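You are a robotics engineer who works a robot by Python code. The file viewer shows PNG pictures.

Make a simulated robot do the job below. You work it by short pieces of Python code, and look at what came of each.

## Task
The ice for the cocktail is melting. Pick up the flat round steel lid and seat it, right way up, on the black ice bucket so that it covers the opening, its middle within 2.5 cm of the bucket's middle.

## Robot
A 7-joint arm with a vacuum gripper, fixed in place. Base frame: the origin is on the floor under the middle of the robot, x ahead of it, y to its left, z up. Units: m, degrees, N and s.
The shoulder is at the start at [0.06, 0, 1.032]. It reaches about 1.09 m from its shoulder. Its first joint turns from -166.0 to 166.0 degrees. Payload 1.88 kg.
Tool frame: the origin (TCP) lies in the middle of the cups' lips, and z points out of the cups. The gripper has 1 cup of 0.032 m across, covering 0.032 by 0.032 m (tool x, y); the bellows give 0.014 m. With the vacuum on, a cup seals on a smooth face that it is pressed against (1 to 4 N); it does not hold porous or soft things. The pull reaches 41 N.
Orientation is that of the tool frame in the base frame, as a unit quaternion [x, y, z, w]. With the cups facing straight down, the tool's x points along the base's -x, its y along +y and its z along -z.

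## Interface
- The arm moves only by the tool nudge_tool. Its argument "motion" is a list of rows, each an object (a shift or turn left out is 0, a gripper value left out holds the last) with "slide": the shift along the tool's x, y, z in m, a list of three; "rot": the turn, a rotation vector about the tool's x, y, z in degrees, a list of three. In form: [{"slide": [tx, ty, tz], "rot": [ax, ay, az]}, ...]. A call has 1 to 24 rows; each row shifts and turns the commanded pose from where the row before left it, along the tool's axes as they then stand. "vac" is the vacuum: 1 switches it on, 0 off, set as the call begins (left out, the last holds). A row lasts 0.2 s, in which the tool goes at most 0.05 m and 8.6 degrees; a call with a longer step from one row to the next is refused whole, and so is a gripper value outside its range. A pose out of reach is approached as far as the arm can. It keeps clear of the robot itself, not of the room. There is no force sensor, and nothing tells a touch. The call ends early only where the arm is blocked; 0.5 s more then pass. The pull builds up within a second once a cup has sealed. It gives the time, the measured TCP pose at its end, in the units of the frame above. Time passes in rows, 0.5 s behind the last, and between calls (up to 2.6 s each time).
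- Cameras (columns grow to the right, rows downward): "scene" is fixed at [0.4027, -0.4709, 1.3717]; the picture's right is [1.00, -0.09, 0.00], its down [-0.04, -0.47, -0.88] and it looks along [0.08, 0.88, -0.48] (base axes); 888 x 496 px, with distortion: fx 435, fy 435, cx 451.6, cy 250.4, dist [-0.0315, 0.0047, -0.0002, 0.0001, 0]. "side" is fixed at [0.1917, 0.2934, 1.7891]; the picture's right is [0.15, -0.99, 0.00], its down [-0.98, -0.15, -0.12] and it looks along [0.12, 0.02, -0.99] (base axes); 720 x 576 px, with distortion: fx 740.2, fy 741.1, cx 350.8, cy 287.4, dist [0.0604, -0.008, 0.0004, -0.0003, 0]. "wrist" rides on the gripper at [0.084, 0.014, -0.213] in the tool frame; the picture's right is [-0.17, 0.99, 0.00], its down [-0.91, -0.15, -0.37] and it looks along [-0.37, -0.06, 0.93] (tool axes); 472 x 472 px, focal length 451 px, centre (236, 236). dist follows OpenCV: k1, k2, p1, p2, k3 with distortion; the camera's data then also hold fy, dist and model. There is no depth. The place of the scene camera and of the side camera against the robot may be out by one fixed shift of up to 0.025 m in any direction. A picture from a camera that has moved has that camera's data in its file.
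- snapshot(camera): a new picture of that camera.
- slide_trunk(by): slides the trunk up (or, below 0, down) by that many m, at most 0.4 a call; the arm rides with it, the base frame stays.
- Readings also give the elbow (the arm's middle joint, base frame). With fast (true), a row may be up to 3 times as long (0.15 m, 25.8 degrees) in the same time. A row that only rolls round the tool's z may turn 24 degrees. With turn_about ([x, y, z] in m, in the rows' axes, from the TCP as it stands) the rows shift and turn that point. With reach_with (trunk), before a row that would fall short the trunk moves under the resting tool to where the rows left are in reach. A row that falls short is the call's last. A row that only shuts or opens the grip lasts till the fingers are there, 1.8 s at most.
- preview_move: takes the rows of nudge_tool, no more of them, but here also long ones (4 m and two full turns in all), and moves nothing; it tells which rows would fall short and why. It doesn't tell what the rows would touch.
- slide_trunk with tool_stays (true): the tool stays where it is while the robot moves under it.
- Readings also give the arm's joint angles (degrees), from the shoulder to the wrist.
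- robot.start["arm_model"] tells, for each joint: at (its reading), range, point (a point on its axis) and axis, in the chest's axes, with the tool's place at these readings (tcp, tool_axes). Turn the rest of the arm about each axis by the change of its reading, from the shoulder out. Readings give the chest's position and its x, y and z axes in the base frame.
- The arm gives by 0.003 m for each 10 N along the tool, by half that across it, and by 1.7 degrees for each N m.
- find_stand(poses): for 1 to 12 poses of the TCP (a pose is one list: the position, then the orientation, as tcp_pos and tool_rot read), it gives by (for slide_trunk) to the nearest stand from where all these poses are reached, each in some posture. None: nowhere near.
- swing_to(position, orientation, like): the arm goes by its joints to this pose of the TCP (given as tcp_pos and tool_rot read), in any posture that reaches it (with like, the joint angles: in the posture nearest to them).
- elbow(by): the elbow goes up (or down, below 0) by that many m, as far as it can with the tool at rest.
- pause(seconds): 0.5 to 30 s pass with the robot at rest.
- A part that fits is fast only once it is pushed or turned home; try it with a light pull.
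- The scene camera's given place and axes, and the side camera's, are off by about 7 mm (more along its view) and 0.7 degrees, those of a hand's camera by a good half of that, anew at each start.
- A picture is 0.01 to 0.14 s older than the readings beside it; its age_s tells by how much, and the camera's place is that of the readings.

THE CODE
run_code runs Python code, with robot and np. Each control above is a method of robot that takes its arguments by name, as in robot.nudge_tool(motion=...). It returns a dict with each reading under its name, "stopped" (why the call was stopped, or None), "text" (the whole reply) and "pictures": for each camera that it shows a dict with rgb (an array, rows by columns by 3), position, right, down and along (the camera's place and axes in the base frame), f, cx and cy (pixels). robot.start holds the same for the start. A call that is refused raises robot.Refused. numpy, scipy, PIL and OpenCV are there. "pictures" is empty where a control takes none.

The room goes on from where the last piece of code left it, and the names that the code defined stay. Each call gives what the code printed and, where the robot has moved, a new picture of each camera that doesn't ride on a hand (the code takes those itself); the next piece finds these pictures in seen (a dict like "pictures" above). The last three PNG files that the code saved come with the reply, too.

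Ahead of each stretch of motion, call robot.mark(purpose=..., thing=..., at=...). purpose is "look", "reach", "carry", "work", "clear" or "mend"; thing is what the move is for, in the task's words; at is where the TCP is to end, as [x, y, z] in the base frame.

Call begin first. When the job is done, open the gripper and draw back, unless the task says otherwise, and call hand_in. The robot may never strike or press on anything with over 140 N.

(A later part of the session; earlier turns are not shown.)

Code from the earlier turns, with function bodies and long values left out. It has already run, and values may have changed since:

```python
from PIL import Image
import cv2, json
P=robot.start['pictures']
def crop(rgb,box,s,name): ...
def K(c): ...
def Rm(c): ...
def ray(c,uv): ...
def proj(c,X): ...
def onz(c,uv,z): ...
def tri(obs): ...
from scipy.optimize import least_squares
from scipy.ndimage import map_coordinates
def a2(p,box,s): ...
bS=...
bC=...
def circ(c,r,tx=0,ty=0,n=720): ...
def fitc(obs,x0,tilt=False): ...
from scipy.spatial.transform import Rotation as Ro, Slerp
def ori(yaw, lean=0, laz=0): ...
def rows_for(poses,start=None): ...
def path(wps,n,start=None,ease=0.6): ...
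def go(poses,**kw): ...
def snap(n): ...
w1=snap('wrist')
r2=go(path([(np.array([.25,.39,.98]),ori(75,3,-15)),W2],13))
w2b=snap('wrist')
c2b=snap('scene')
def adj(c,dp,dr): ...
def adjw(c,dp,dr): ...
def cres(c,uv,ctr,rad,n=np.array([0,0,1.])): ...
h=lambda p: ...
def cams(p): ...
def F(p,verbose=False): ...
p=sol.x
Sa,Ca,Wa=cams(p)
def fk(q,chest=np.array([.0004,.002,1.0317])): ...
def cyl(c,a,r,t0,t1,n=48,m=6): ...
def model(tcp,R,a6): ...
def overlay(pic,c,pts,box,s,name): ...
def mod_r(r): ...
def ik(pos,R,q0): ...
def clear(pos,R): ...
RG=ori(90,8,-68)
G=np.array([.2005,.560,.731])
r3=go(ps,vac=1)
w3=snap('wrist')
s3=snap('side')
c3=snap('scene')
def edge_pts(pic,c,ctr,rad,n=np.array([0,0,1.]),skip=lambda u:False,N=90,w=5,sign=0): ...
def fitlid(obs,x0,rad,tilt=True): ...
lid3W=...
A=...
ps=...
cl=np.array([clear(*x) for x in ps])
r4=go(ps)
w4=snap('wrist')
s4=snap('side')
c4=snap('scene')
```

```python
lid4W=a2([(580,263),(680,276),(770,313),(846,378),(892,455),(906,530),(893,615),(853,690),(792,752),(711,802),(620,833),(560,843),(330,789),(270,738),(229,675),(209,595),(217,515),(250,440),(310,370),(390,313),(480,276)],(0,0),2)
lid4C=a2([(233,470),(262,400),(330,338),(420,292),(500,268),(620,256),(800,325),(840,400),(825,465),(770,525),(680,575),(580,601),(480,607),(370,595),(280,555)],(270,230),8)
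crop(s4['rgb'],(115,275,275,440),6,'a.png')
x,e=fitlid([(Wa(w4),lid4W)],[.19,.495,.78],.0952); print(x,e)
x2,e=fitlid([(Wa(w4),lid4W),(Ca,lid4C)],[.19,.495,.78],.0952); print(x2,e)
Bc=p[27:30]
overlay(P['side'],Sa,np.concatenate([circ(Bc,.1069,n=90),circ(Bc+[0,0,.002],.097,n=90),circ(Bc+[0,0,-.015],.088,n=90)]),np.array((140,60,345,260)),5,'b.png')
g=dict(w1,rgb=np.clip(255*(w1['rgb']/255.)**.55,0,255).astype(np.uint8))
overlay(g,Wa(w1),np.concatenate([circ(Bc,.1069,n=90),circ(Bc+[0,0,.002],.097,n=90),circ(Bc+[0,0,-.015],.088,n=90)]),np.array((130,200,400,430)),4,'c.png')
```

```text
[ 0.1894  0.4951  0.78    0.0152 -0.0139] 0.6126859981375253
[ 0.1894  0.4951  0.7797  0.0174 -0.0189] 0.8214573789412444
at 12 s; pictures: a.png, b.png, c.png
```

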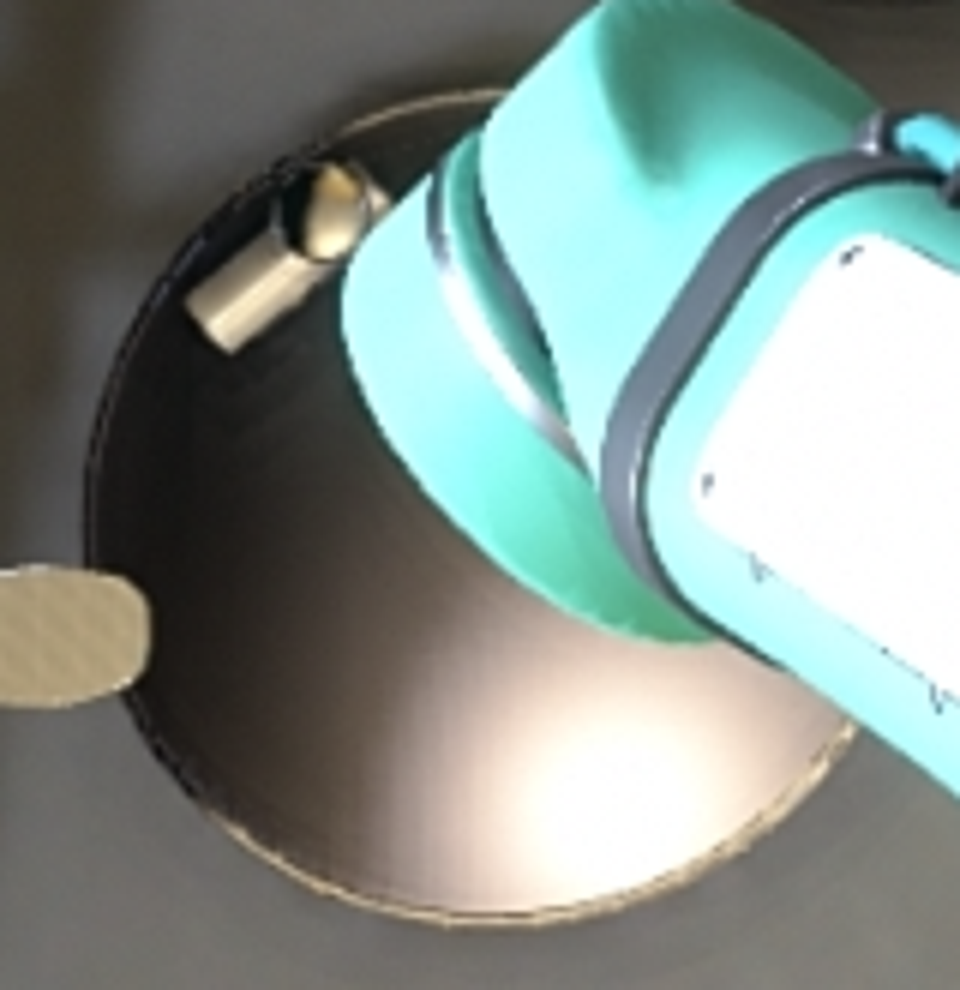

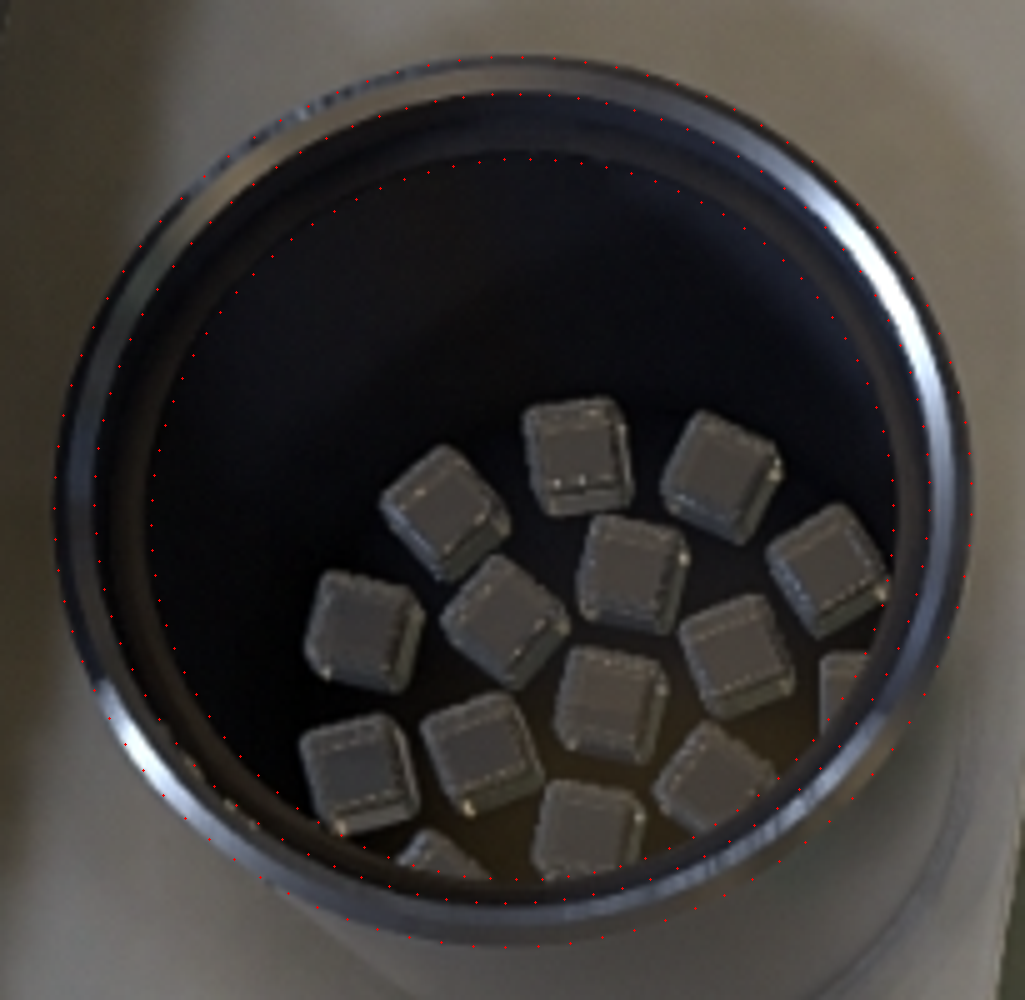

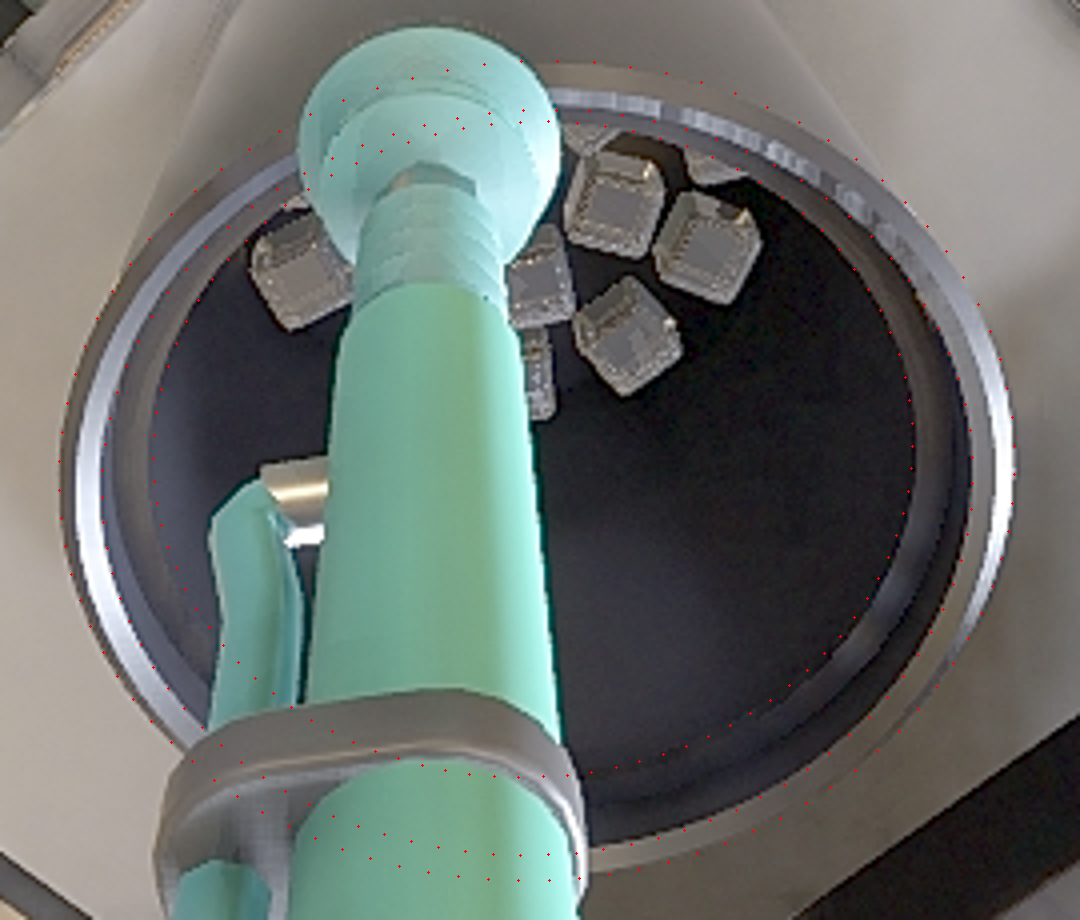

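```python
RP=Ro.from_rotvec([-0.008,-0.018,0])*RG
Rm4=Ro.from_quat(r4['tool_rot'])
rel=np.array([-.0153,.0451,-.0006]); relP=(RP*RG.inv()).apply(rel); print(relP)
H=np.r_[Bc[:2]-relP[:2],.976]
ps=path([(np.array([.203,.375,.835]),RG),(np.array([.207,.338,.93]),RG),(np.array([.245,.335,1.0]),RP),(np.array([.34,.365,1.012]),RP),(np.array([.42,.397,.995]),RP),(H,RP)],20,ease=.55)
def lidclear(pos):
    c=pos+rel
    db=np.hypot(max(np.linalg.norm(c[:2]-Bc[:2])-.107-.096,0),max(c[2]-.006-.957,0))
    ds=np.hypot(max(np.linalg.norm(c[:2]-[.152,.527])-.013-.096,0),max(abs(c[2]+.008-.9825)-.018,0))
    return round(db,3),round(ds,3)
print(np.array([lidclear(x[0]) for x in ps]).T); print(np.array([clear(*x) for x in ps]).T.min(1))
pv=robot.preview_move(motion=rows_for(ps))['text']; print(pv)
assert 'every row' in pv and np.array([lidclear(x[0]) for x in ps])[:-4].min()>.02
robot.mark(purpose='carry',thing='flat round steel lid',at=list(map(float,H)))
r5=go(ps)
w5=snap('wrist'); s5=snap('side'); c5=snap('scene')
Image.fromarray(w5['rgb']).resize((944,944),Image.BICUBIC).save('a.png')
crop(c5['rgb'],(365,180,490,270),8,'b.png')
crop(s5['rgb'],(140,55,345,260),5,'c.png')
```

```text
[-0.0153  0.0451 -0.0012]
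[[0.034 0.033 0.033 0.033 0.034 0.036 0.038 0.039 0.036 0.027 0.038 0.044 0.048 0.048 0.045 0.04  0.035 0.03  0.022 0.012]
 [0.172 0.166 0.157 0.146 0.132 0.112 0.087 0.062 0.044 0.049 0.06  0.073 0.089 0.107 0.123 0.138 0.15  0.16  0.168 0.174]]
[0.0694 0.1252]
every row is in reach
max step 0.0435 0.54
t: 16.6
tcp_pos: [0.4398, 0.4034, 0.9775]
tool_rot: [0.706, -0.705, -0.054, -0.033]
joint angles: [-43.3, 16.8, 5.3, 91.2, -13.9, 74.8, -70.7]
elbow: [0.1811, 0.1152, 1.397]
joints allow a turn about the tool's z of: [240.0, -100.0]
trunk travel left (down, up): [-0.48, 0.11]
chest position: [-0.0007, -0.0013, 1.0368]
chest axes: [[1.0, 0.0, 0.0006], [0.0, 1.0, -0.0002], [-0.0006, 0.0002, 1.0]]
stopped None pos err [ 0.0007 -0.0002  0.0015] rot err [ 0.1  -0.26  0.01]
at 17 s; pictures: scene, side, a.png, b.png, c.png
```

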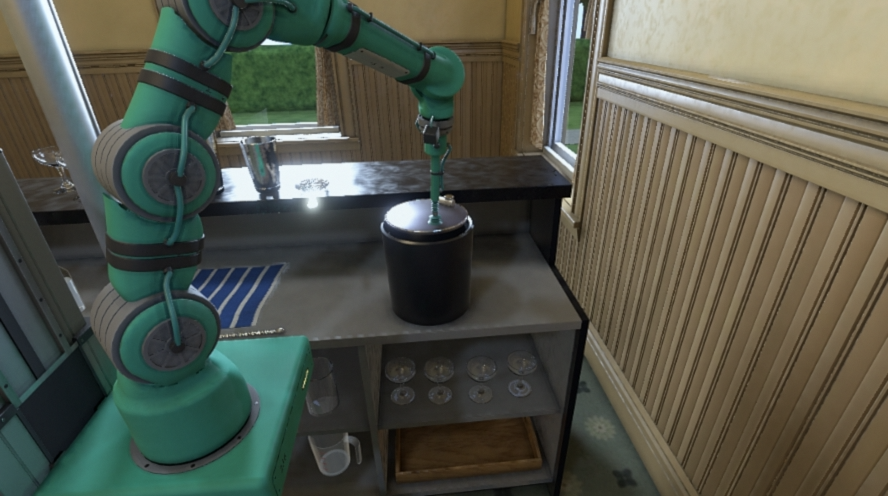

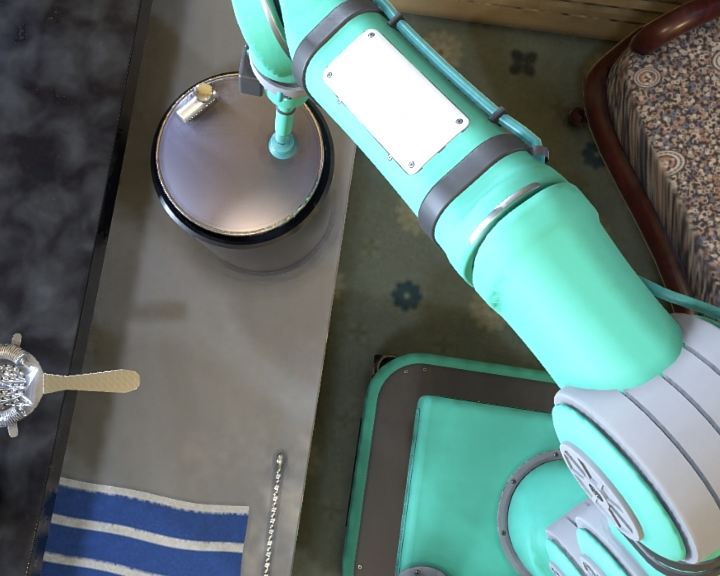

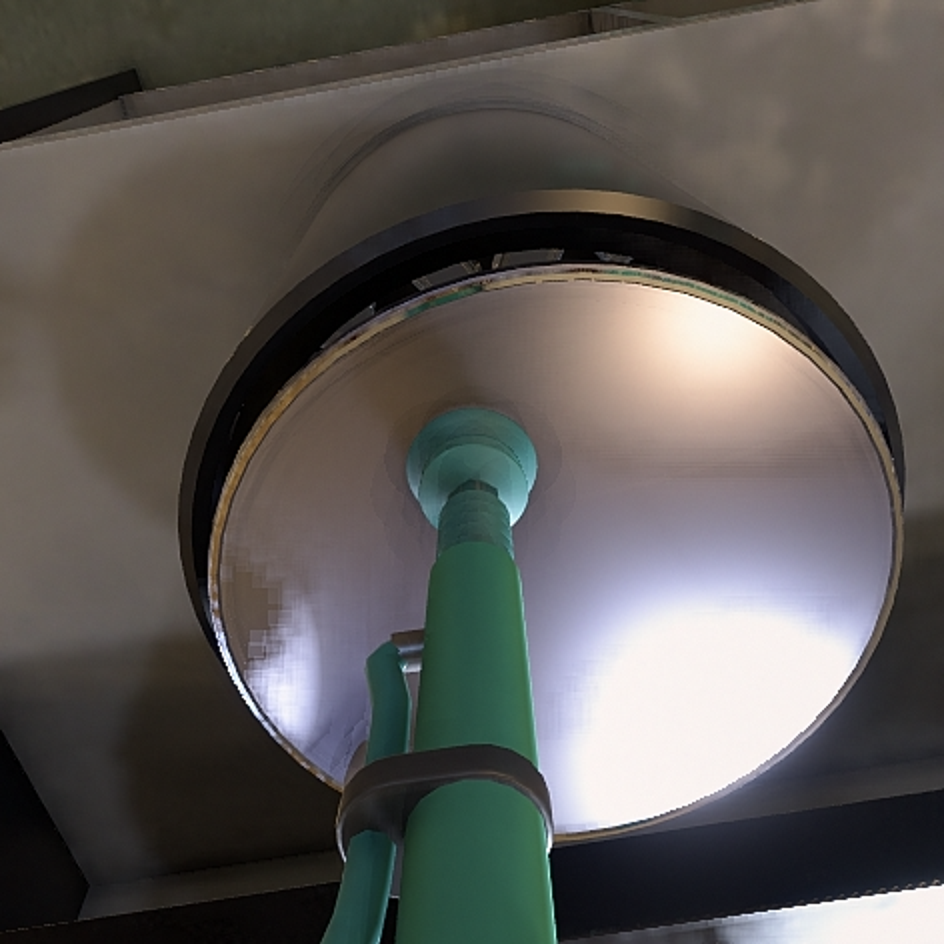

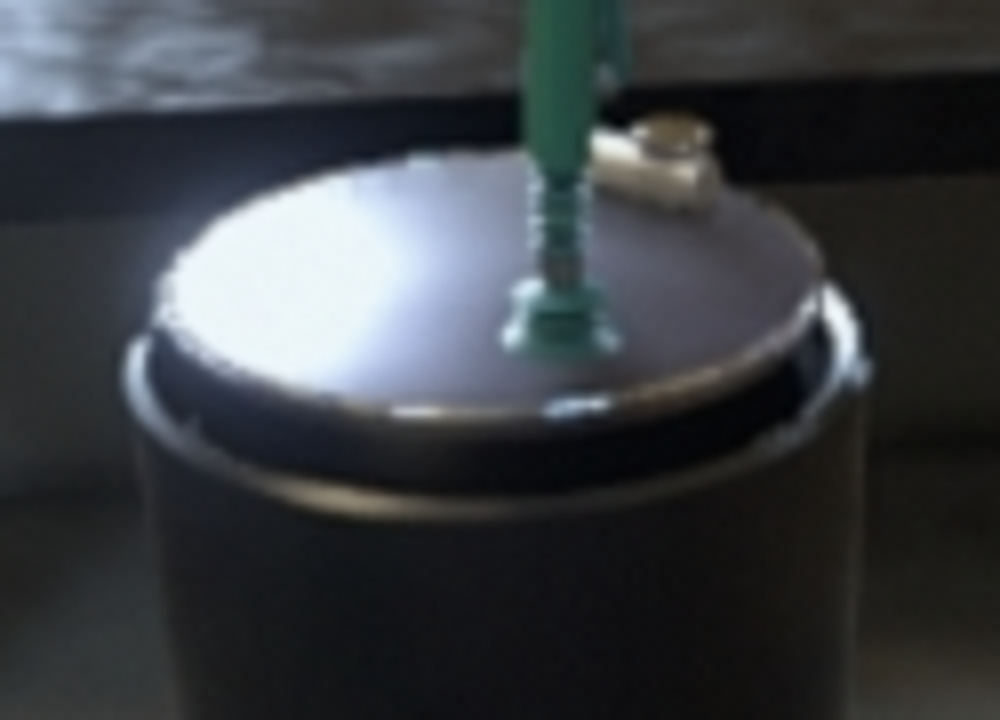

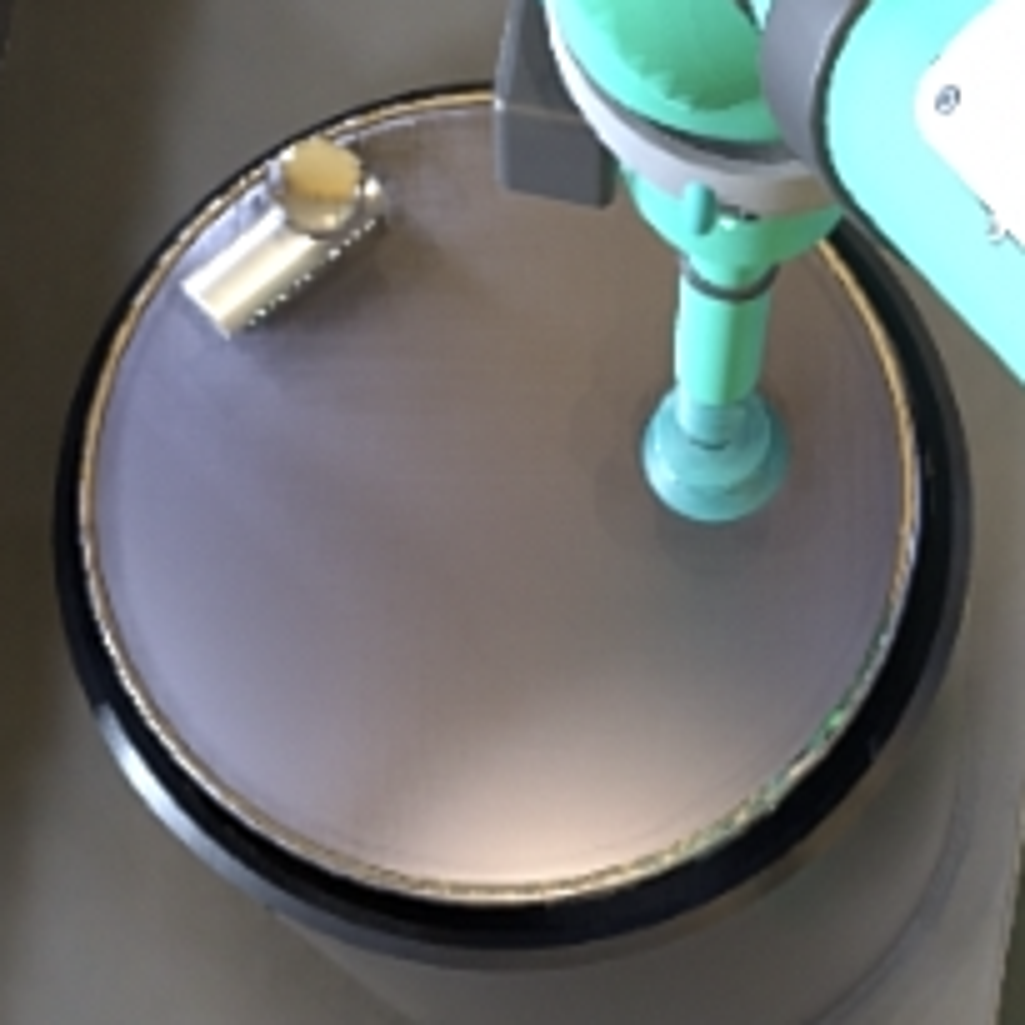

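```python
lid5S=a2([(490,92),(400,101),(330,125),(230,182),(160,258),(105,350),(80,460),(80,550),(105,650),(160,745),(240,825),(340,878),(440,901),(540,903),(640,882),(740,835),(830,755),(890,660),(918,550),(917,450),(892,350),(840,255)],(140,55),5)
lid5C=a2([(152,310),(172,255),(230,205),(320,170),(420,152),(510,146),(760,197),(810,240),(826,285),(805,335),(750,380),(660,412),(560,428),(460,430),(360,420),(260,395),(190,360)],(365,180),8)
lid5W=a2([(580,263),(680,276),(770,313),(846,378),(892,455),(905,530),(893,615),(853,690),(792,752),(711,802),(620,833),(560,843),(330,789),(270,738),(229,675),(208,595),(216,515),(250,440),(310,370),(390,313),(480,276)],(0,0),2)
b5W=a2([(570,189),(650,195),(720,217),(790,260),(850,322),(890,400),(904,470),(480,197),(400,221),(320,265),(250,330),(205,405),(182,480),(180,540),(195,610)],(0,0),2)
x0=np.r_[Bc[:2],.976]
for nm,o in (('W',[(Wa(w5),lid5W)]),('S+C',[(Sa,lid5S),(Ca,lid5C)]),('all',[(Wa(w5),lid5W),(Sa,lid5S),(Ca,lid5C)])):
    print(nm,fitlid(o,x0,.0952))
print('S only',fitlid([(Sa,lid5S)],x0,.0952,False))
print('bucket W5',fitlid([(Wa(w5),b5W)],Bc,.1069,False))
print('bucket S',fitlid([(Sa,bS)],Bc,.1069,False),'S+C',fitlid([(Sa,bS),(Ca,bC)],Bc,.1069,True), Bc)
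def fxy(c,uv,z,r0):
    s=least_squares(lambda x:cres(c,uv,np.r_[x[:2],z],x[2]),np.r_[Bc[:2],r0],x_scale=.01); return s.x
print('fixed z: S',fxy(Sa,lid5S,.976,.095),fxy(Sa,bS,Bc[2],.107))
print('fixed z: C',fxy(Ca,lid5C,.976,.095),fxy(Ca,bC,Bc[2],.107))
print('fixed z: W',fxy(Wa(w5),lid5W,.976,.095),fxy(Wa(w5),b5W,Bc[2],.107))
overlay(w5,Wa(w5),np.concatenate([circ(Bc,.1069,n=120),circ(Bc+[0,0,.002],.097,n=120),circ(x0,.0952,n=120)]),np.array((70,70,472,440)),3,'a.png')
```

```text
W (array([ 0.4232,  0.4505,  0.9745,  0.0012, -0.0091]), np.float64(0.6231886614668066))
S+C (array([ 0.423 ,  0.4482,  0.9771,  0.0069, -0.0378]), np.float64(0.40108677633199763))
all (array([ 0.4233,  0.4501,  0.9747,  0.0028, -0.0113]), np.float64(0.9007071314010506))
S only (array([0.4219, 0.4476, 0.9819]), np.float64(0.40933536374348517))
bucket W5 (array([0.4243, 0.4496, 0.9499]), np.float64(0.537100600110674))
bucket S (array([0.4231, 0.448 , 0.9565]), np.float64(0.42965111067897144)) S+C (array([ 0.4235,  0.4481,  0.9549,  0.0001, -0.0093]), np.float64(0.4072173059040501)) [0.4238 0.4486 0.9541]
fixed z: S [0.4236 0.4487 0.0959] [0.4238 0.4484 0.1072]
fixed z: C [0.4221 0.449  0.0975] [0.4226 0.4491 0.1077]
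fixed z: W [0.4232 0.4495 0.0947] [0.4244 0.4467 0.1049]
at 17 s; pictures: a.png
```

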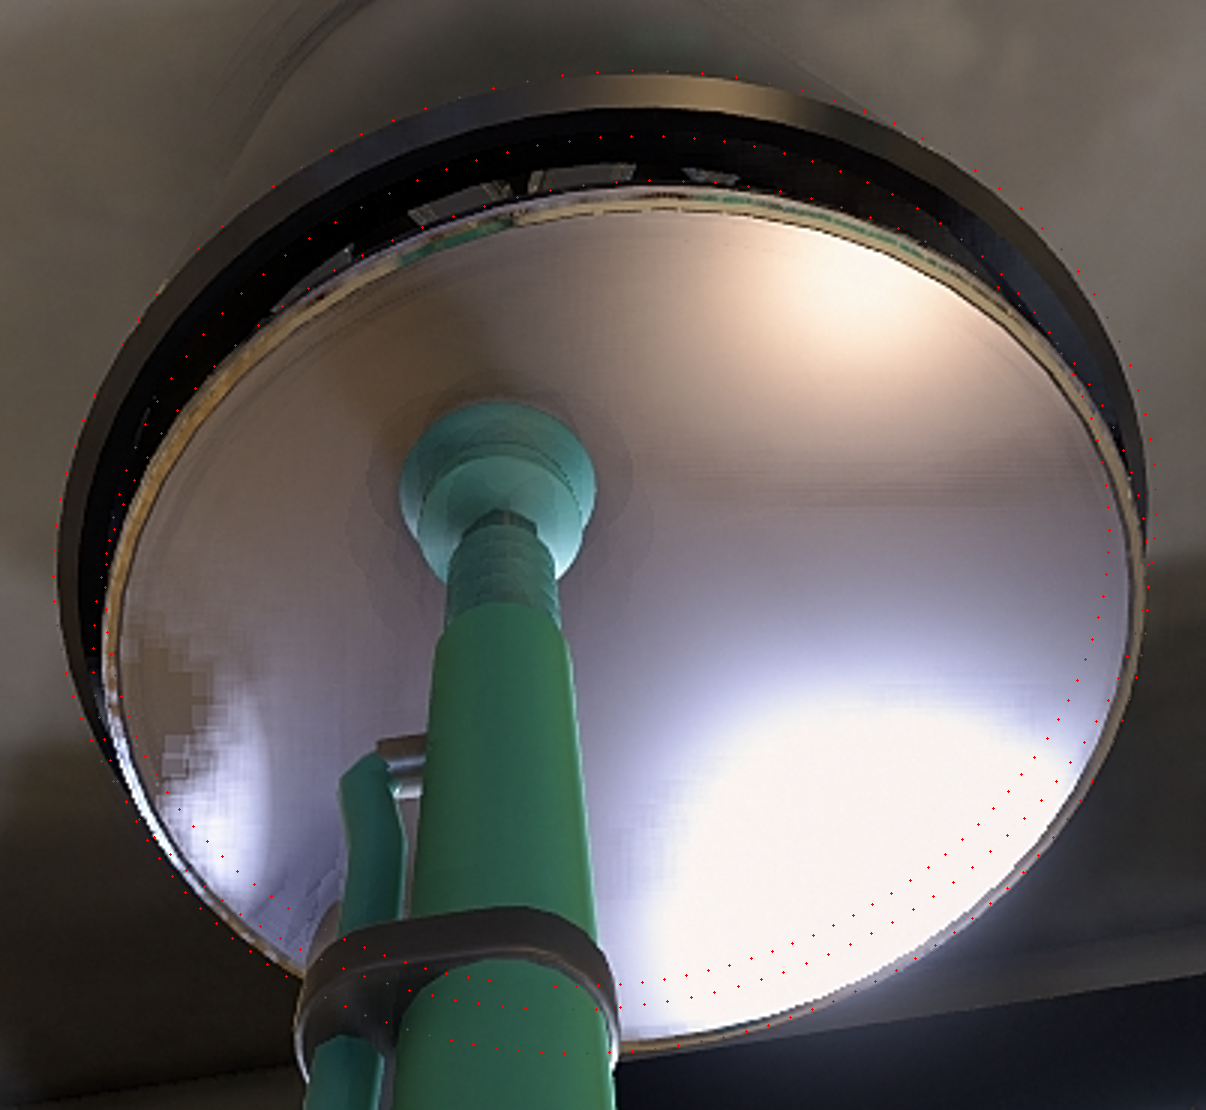

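```python
leS=a2([(520,150),(400,170),(290,228),(200,325),(150,450),(147,540),(170,650),(235,765),(310,825),(650,165),(780,240),(865,360),(895,480),(890,580)],(140,60),5)
leW=a2([(150,440),(160,380),(200,290),(160,570),(195,660),(915,440),(905,350),(860,250),(900,560),(840,660),(740,735),(620,775)],(130,200),4)
for nm,o in (('S',[(Sa,leS)]),('W',[(Wa(w1),leW)]),('both',[(Sa,leS),(Wa(w1),leW)])):
    s=least_squares(lambda x:np.concatenate([cres(c,uv,np.r_[Bc[:2],x[0]],x[1]) for c,uv in o]),[.94,.089],x_scale=.01); print(nm,s.x,np.sqrt((s.fun**2).mean()))
baseC=a2([(625,765),(660,797),(720,820),(790,827),(860,818),(930,795),(980,760)],(270,160),5)
baseS=a2([(370,855),(440,883),(520,890),(600,875),(680,835),(750,770),(790,700)],(130,50),4)
s=least_squares(lambda x:np.concatenate([cres(c,uv,np.r_[Bc[:2],x[0]],x[1]) for c,uv in ((Ca,baseC),(Sa,baseS))]),[.73,.1],x_scale=.01); print('base',s.x,np.sqrt((s.fun**2).mean()))
T=np.r_[H[:2]+[.0005,-.0006],.9435]
ps=[(np.r_[T[:2],z],RP) for z in (.972,.966,.960,.955,.951,.948,.9455,.9435)]
robot.mark(purpose='carry',thing='flat round steel lid',at=list(map(float,T)))
r6=go(ps)
w6=snap('wrist'); s6=snap('side'); c6=snap('scene')
Image.fromarray(w6['rgb']).resize((944,944),Image.BICUBIC).save('a.png')
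crop(c6['rgb'],(365,180,490,270),8,'b.png')
crop(s6['rgb'],(140,55,345,260),5,'c.png')
```

```text
S [0.9423 0.0893] 0.503650983045221
W [0.9424 0.0898] 1.7736487645414136
both [0.9425 0.0895] 1.2771583209403636
base [0.7396 0.1005] 1.5484537867281987
max step 0.006 0.0
t: 18.4
tcp_pos: [0.4391, 0.4039, 0.947]
tool_rot: [0.707, -0.705, -0.051, -0.033]
joint angles: [-43.4, 17.2, 7.3, 92.8, -12.1, 69.7, -69.4]
elbow: [0.189, 0.1194, 1.3892]
joints allow a turn about the tool's z of: [240.0, -100.0]
trunk travel left (down, up): [-0.48, 0.11]
chest position: [-0.0011, -0.0014, 1.0369]
chest axes: [[1.0, 0.0001, 0.0009], [-0.0001, 1.0, 0.0], [-0.0009, 0.0, 1.0]]
stopped None pos err [-0.0005  0.0009  0.0035] rot err [-0.15 -0.51  0.08]
at 18 s; pictures: scene, side, a.png, b.png, c.png
```

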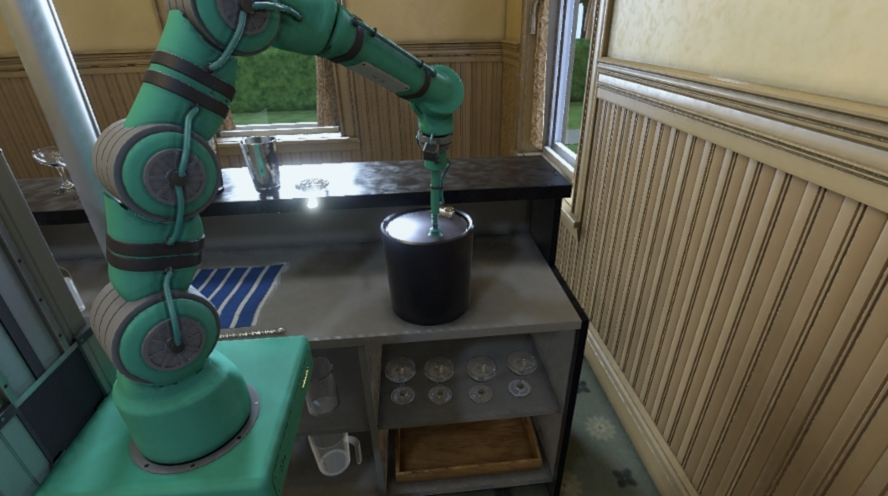

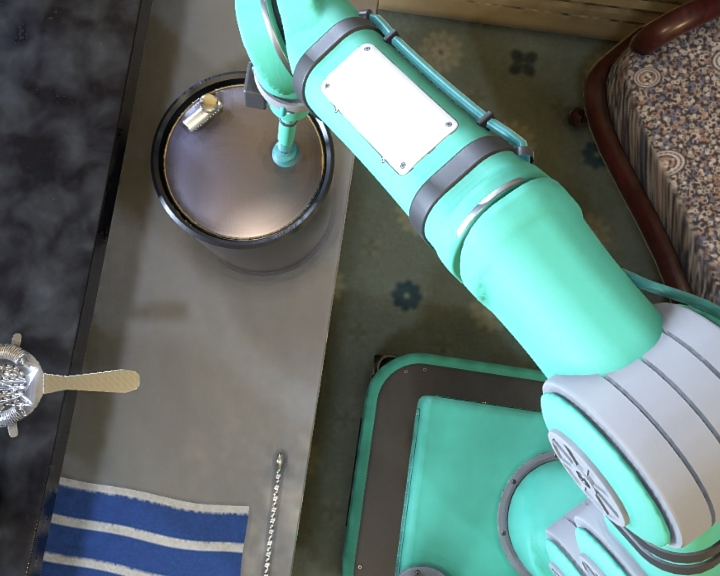

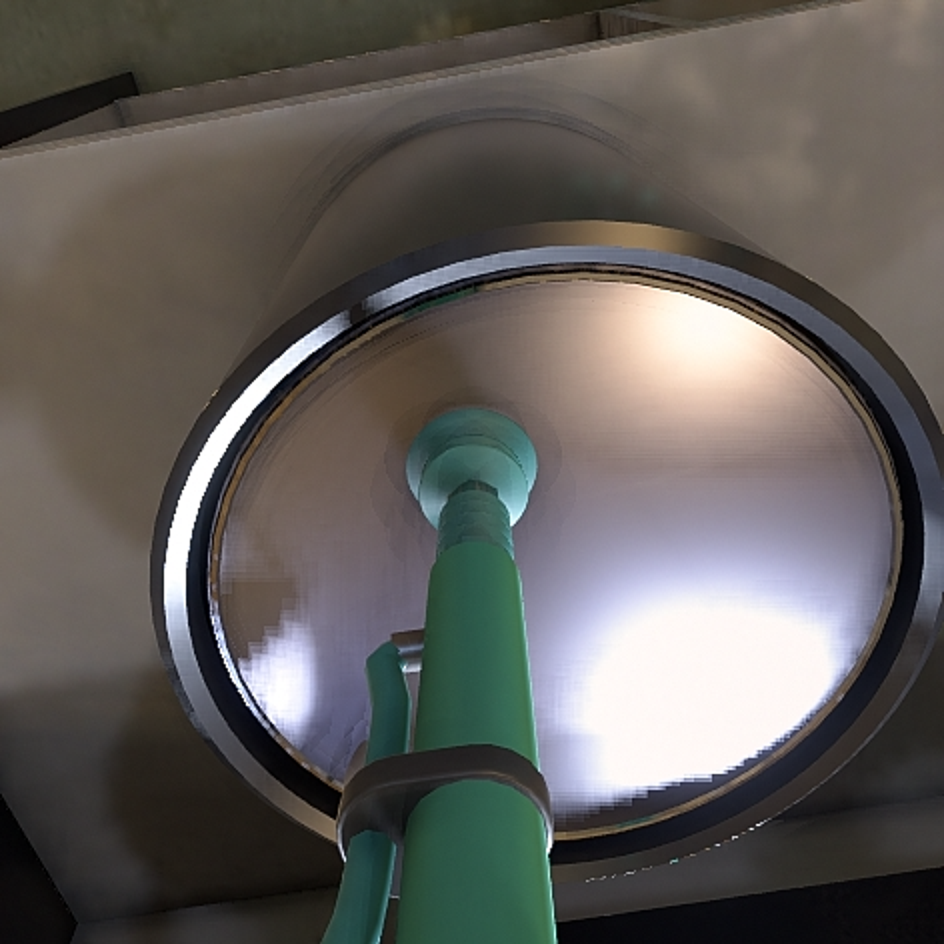

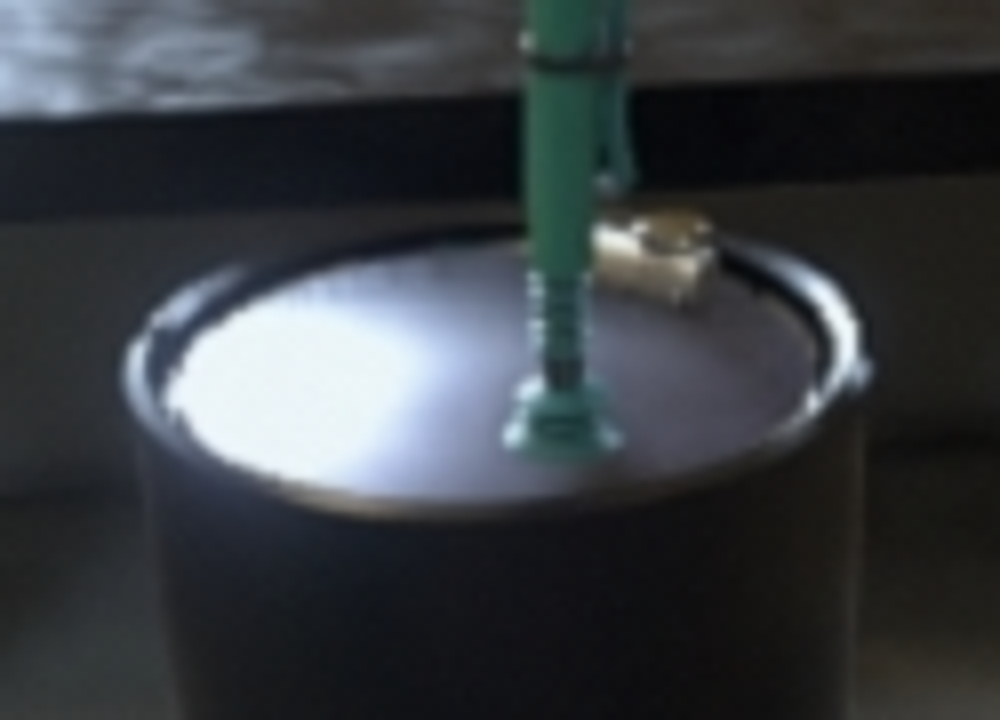

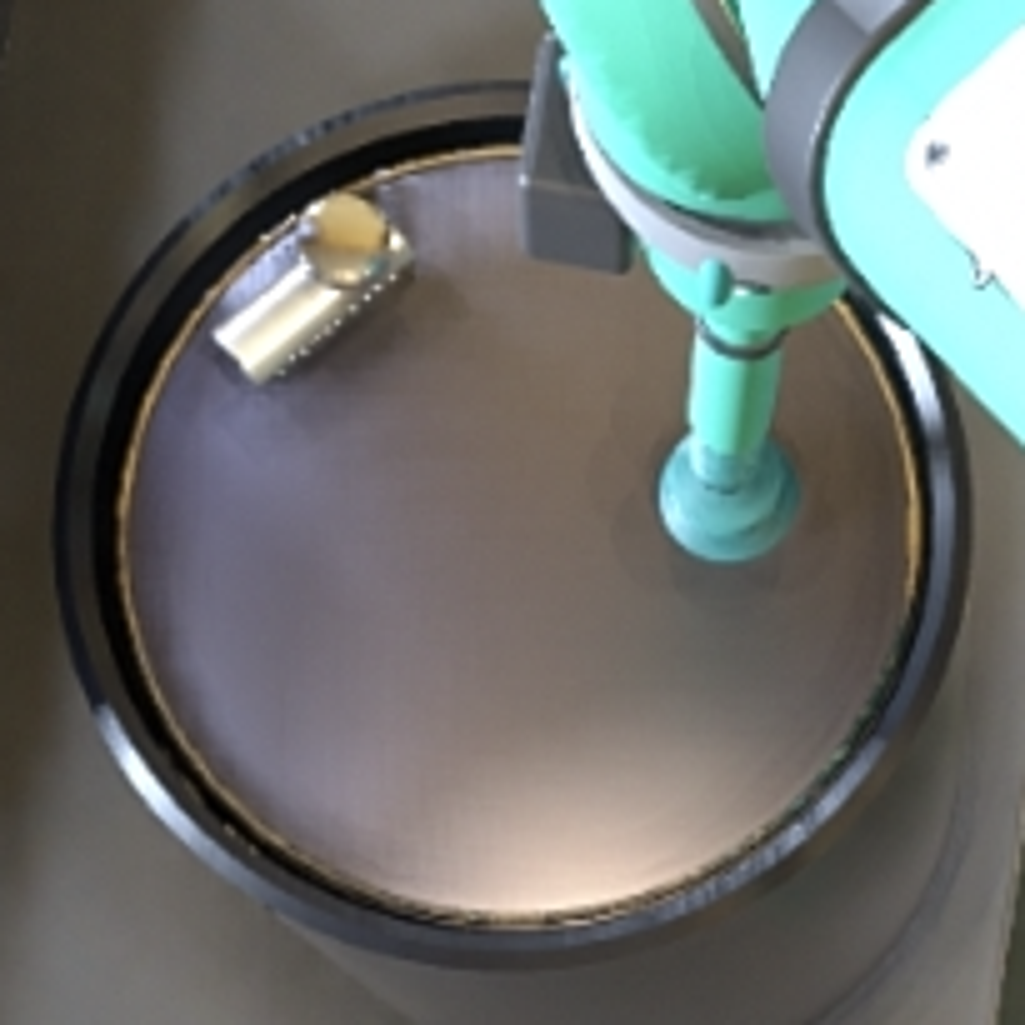

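```python
E=np.array([.445,.30,1.09])
ps=[(T.copy(),RP)]*4+path([(T+[.001,-.003,.03],RP),(T+[.004,-.03,.09],RP),(E,RP)],9,ease=.7)
robot.mark(purpose='clear',thing='flat round steel lid',at=list(map(float,E)))
r7=go(ps,vac=0)
w7=snap('wrist'); s7=snap('side'); c7=snap('scene')
Image.fromarray(w7['rgb']).resize((944,944),Image.BICUBIC).save('a.png')
crop(c7['rgb'],(365,180,490,270),8,'b.png')
crop(s7['rgb'],(140,55,345,260),5,'c.png')
```

```text
max step 0.0336 0.0
t: 21.8
tcp_pos: [0.4467, 0.3004, 1.0903]
tool_rot: [0.706, -0.706, -0.056, -0.03]
joint angles: [-33.5, 7.3, 0.7, 92.3, -20.4, 92.5, -85.6]
elbow: [0.1358, 0.0478, 1.4242]
joints allow a turn about the tool's z of: [250.0, -80.0]
trunk travel left (down, up): [-0.48, 0.11]
chest position: [0.0018, 0.0001, 1.0369]
chest axes: [[1.0, 0.0, -0.0002], [0.0, 1.0, -0.0007], [0.0002, 0.0007, 1.0]]
stopped None pos err [0.0017 0.0004 0.0003] rot err [ 0.01  0.14 -0.05]
at 22 s; pictures: scene, side, a.png, b.png, c.png
```

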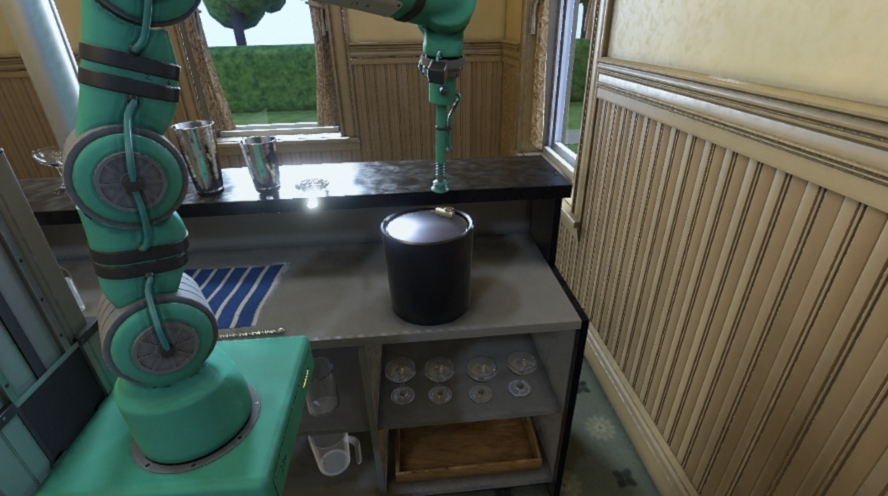

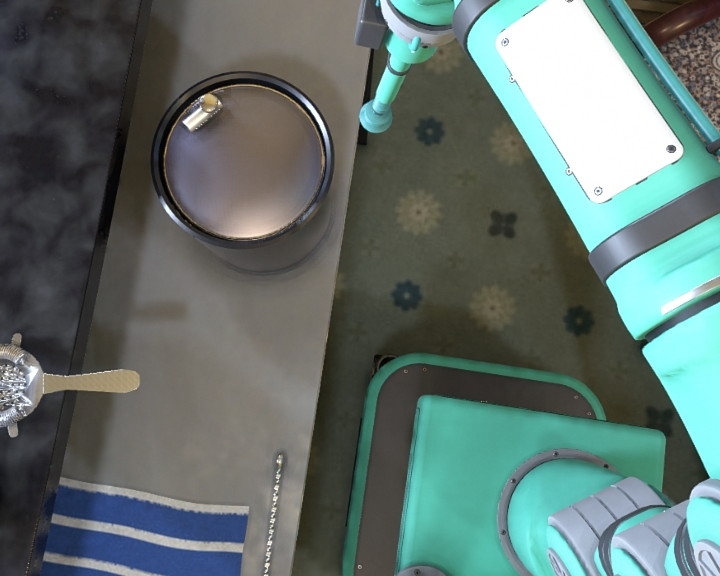

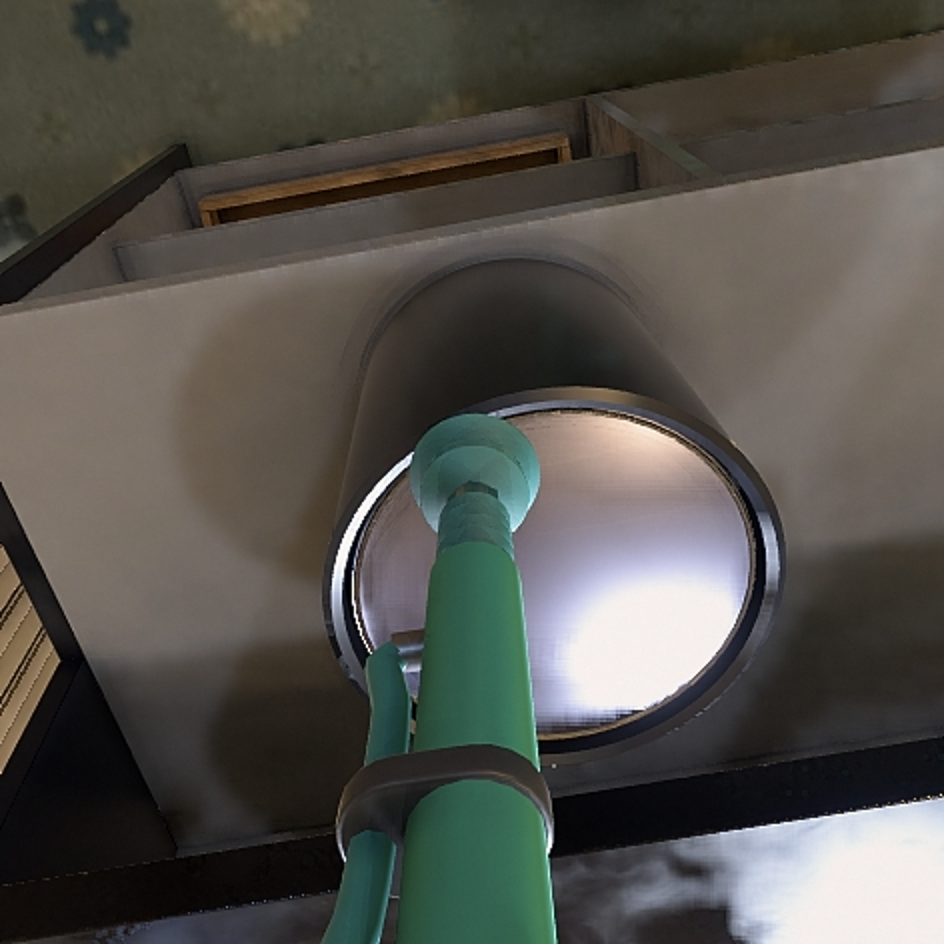

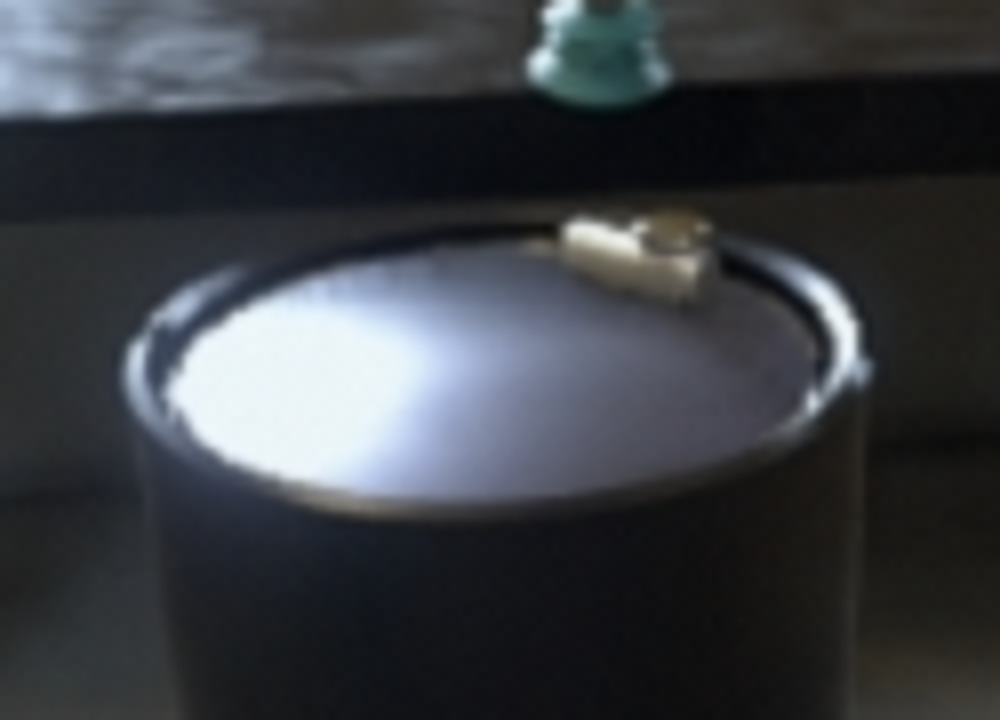

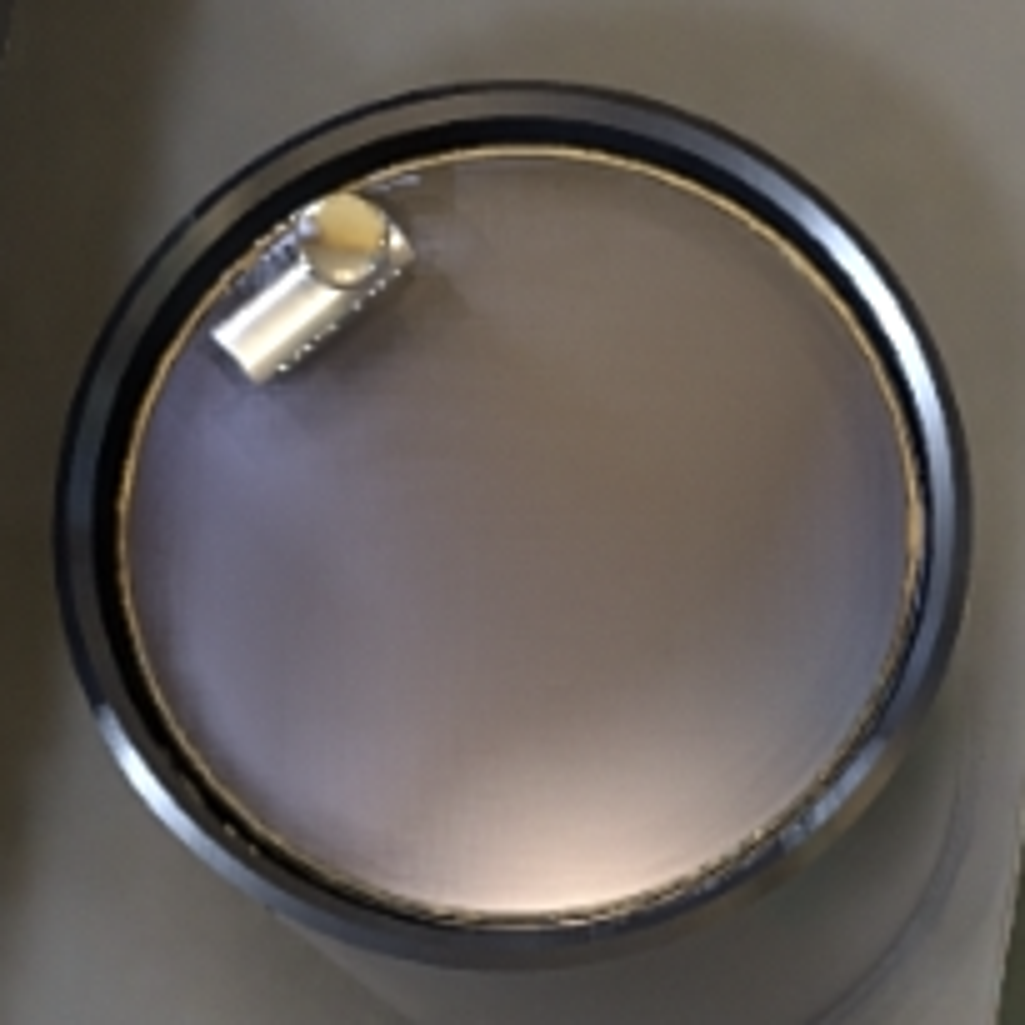

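```python
l7=a2([(520,144),(400,160),(220,275),(155,375),(120,490),(122,610),(160,730),(230,820),(330,885),(530,925),(860,715),(915,600),(920,500),(885,365),(800,250),(660,168)],(140,55),5)
f=fxy(Sa,l7,.946,.095); b=fxy(Sa,bS,Bc[2],.107); print(f,b,'offset',np.linalg.norm(f[:2]-b[:2]))
```

```text
[0.4242 0.4491 0.0948] [0.4238 0.4484 0.1072] offset 0.0007834886592478059
at 22 s; pictures: none, as the robot has not moved
```

Request:
hand_in()

```text
Handed in.
```

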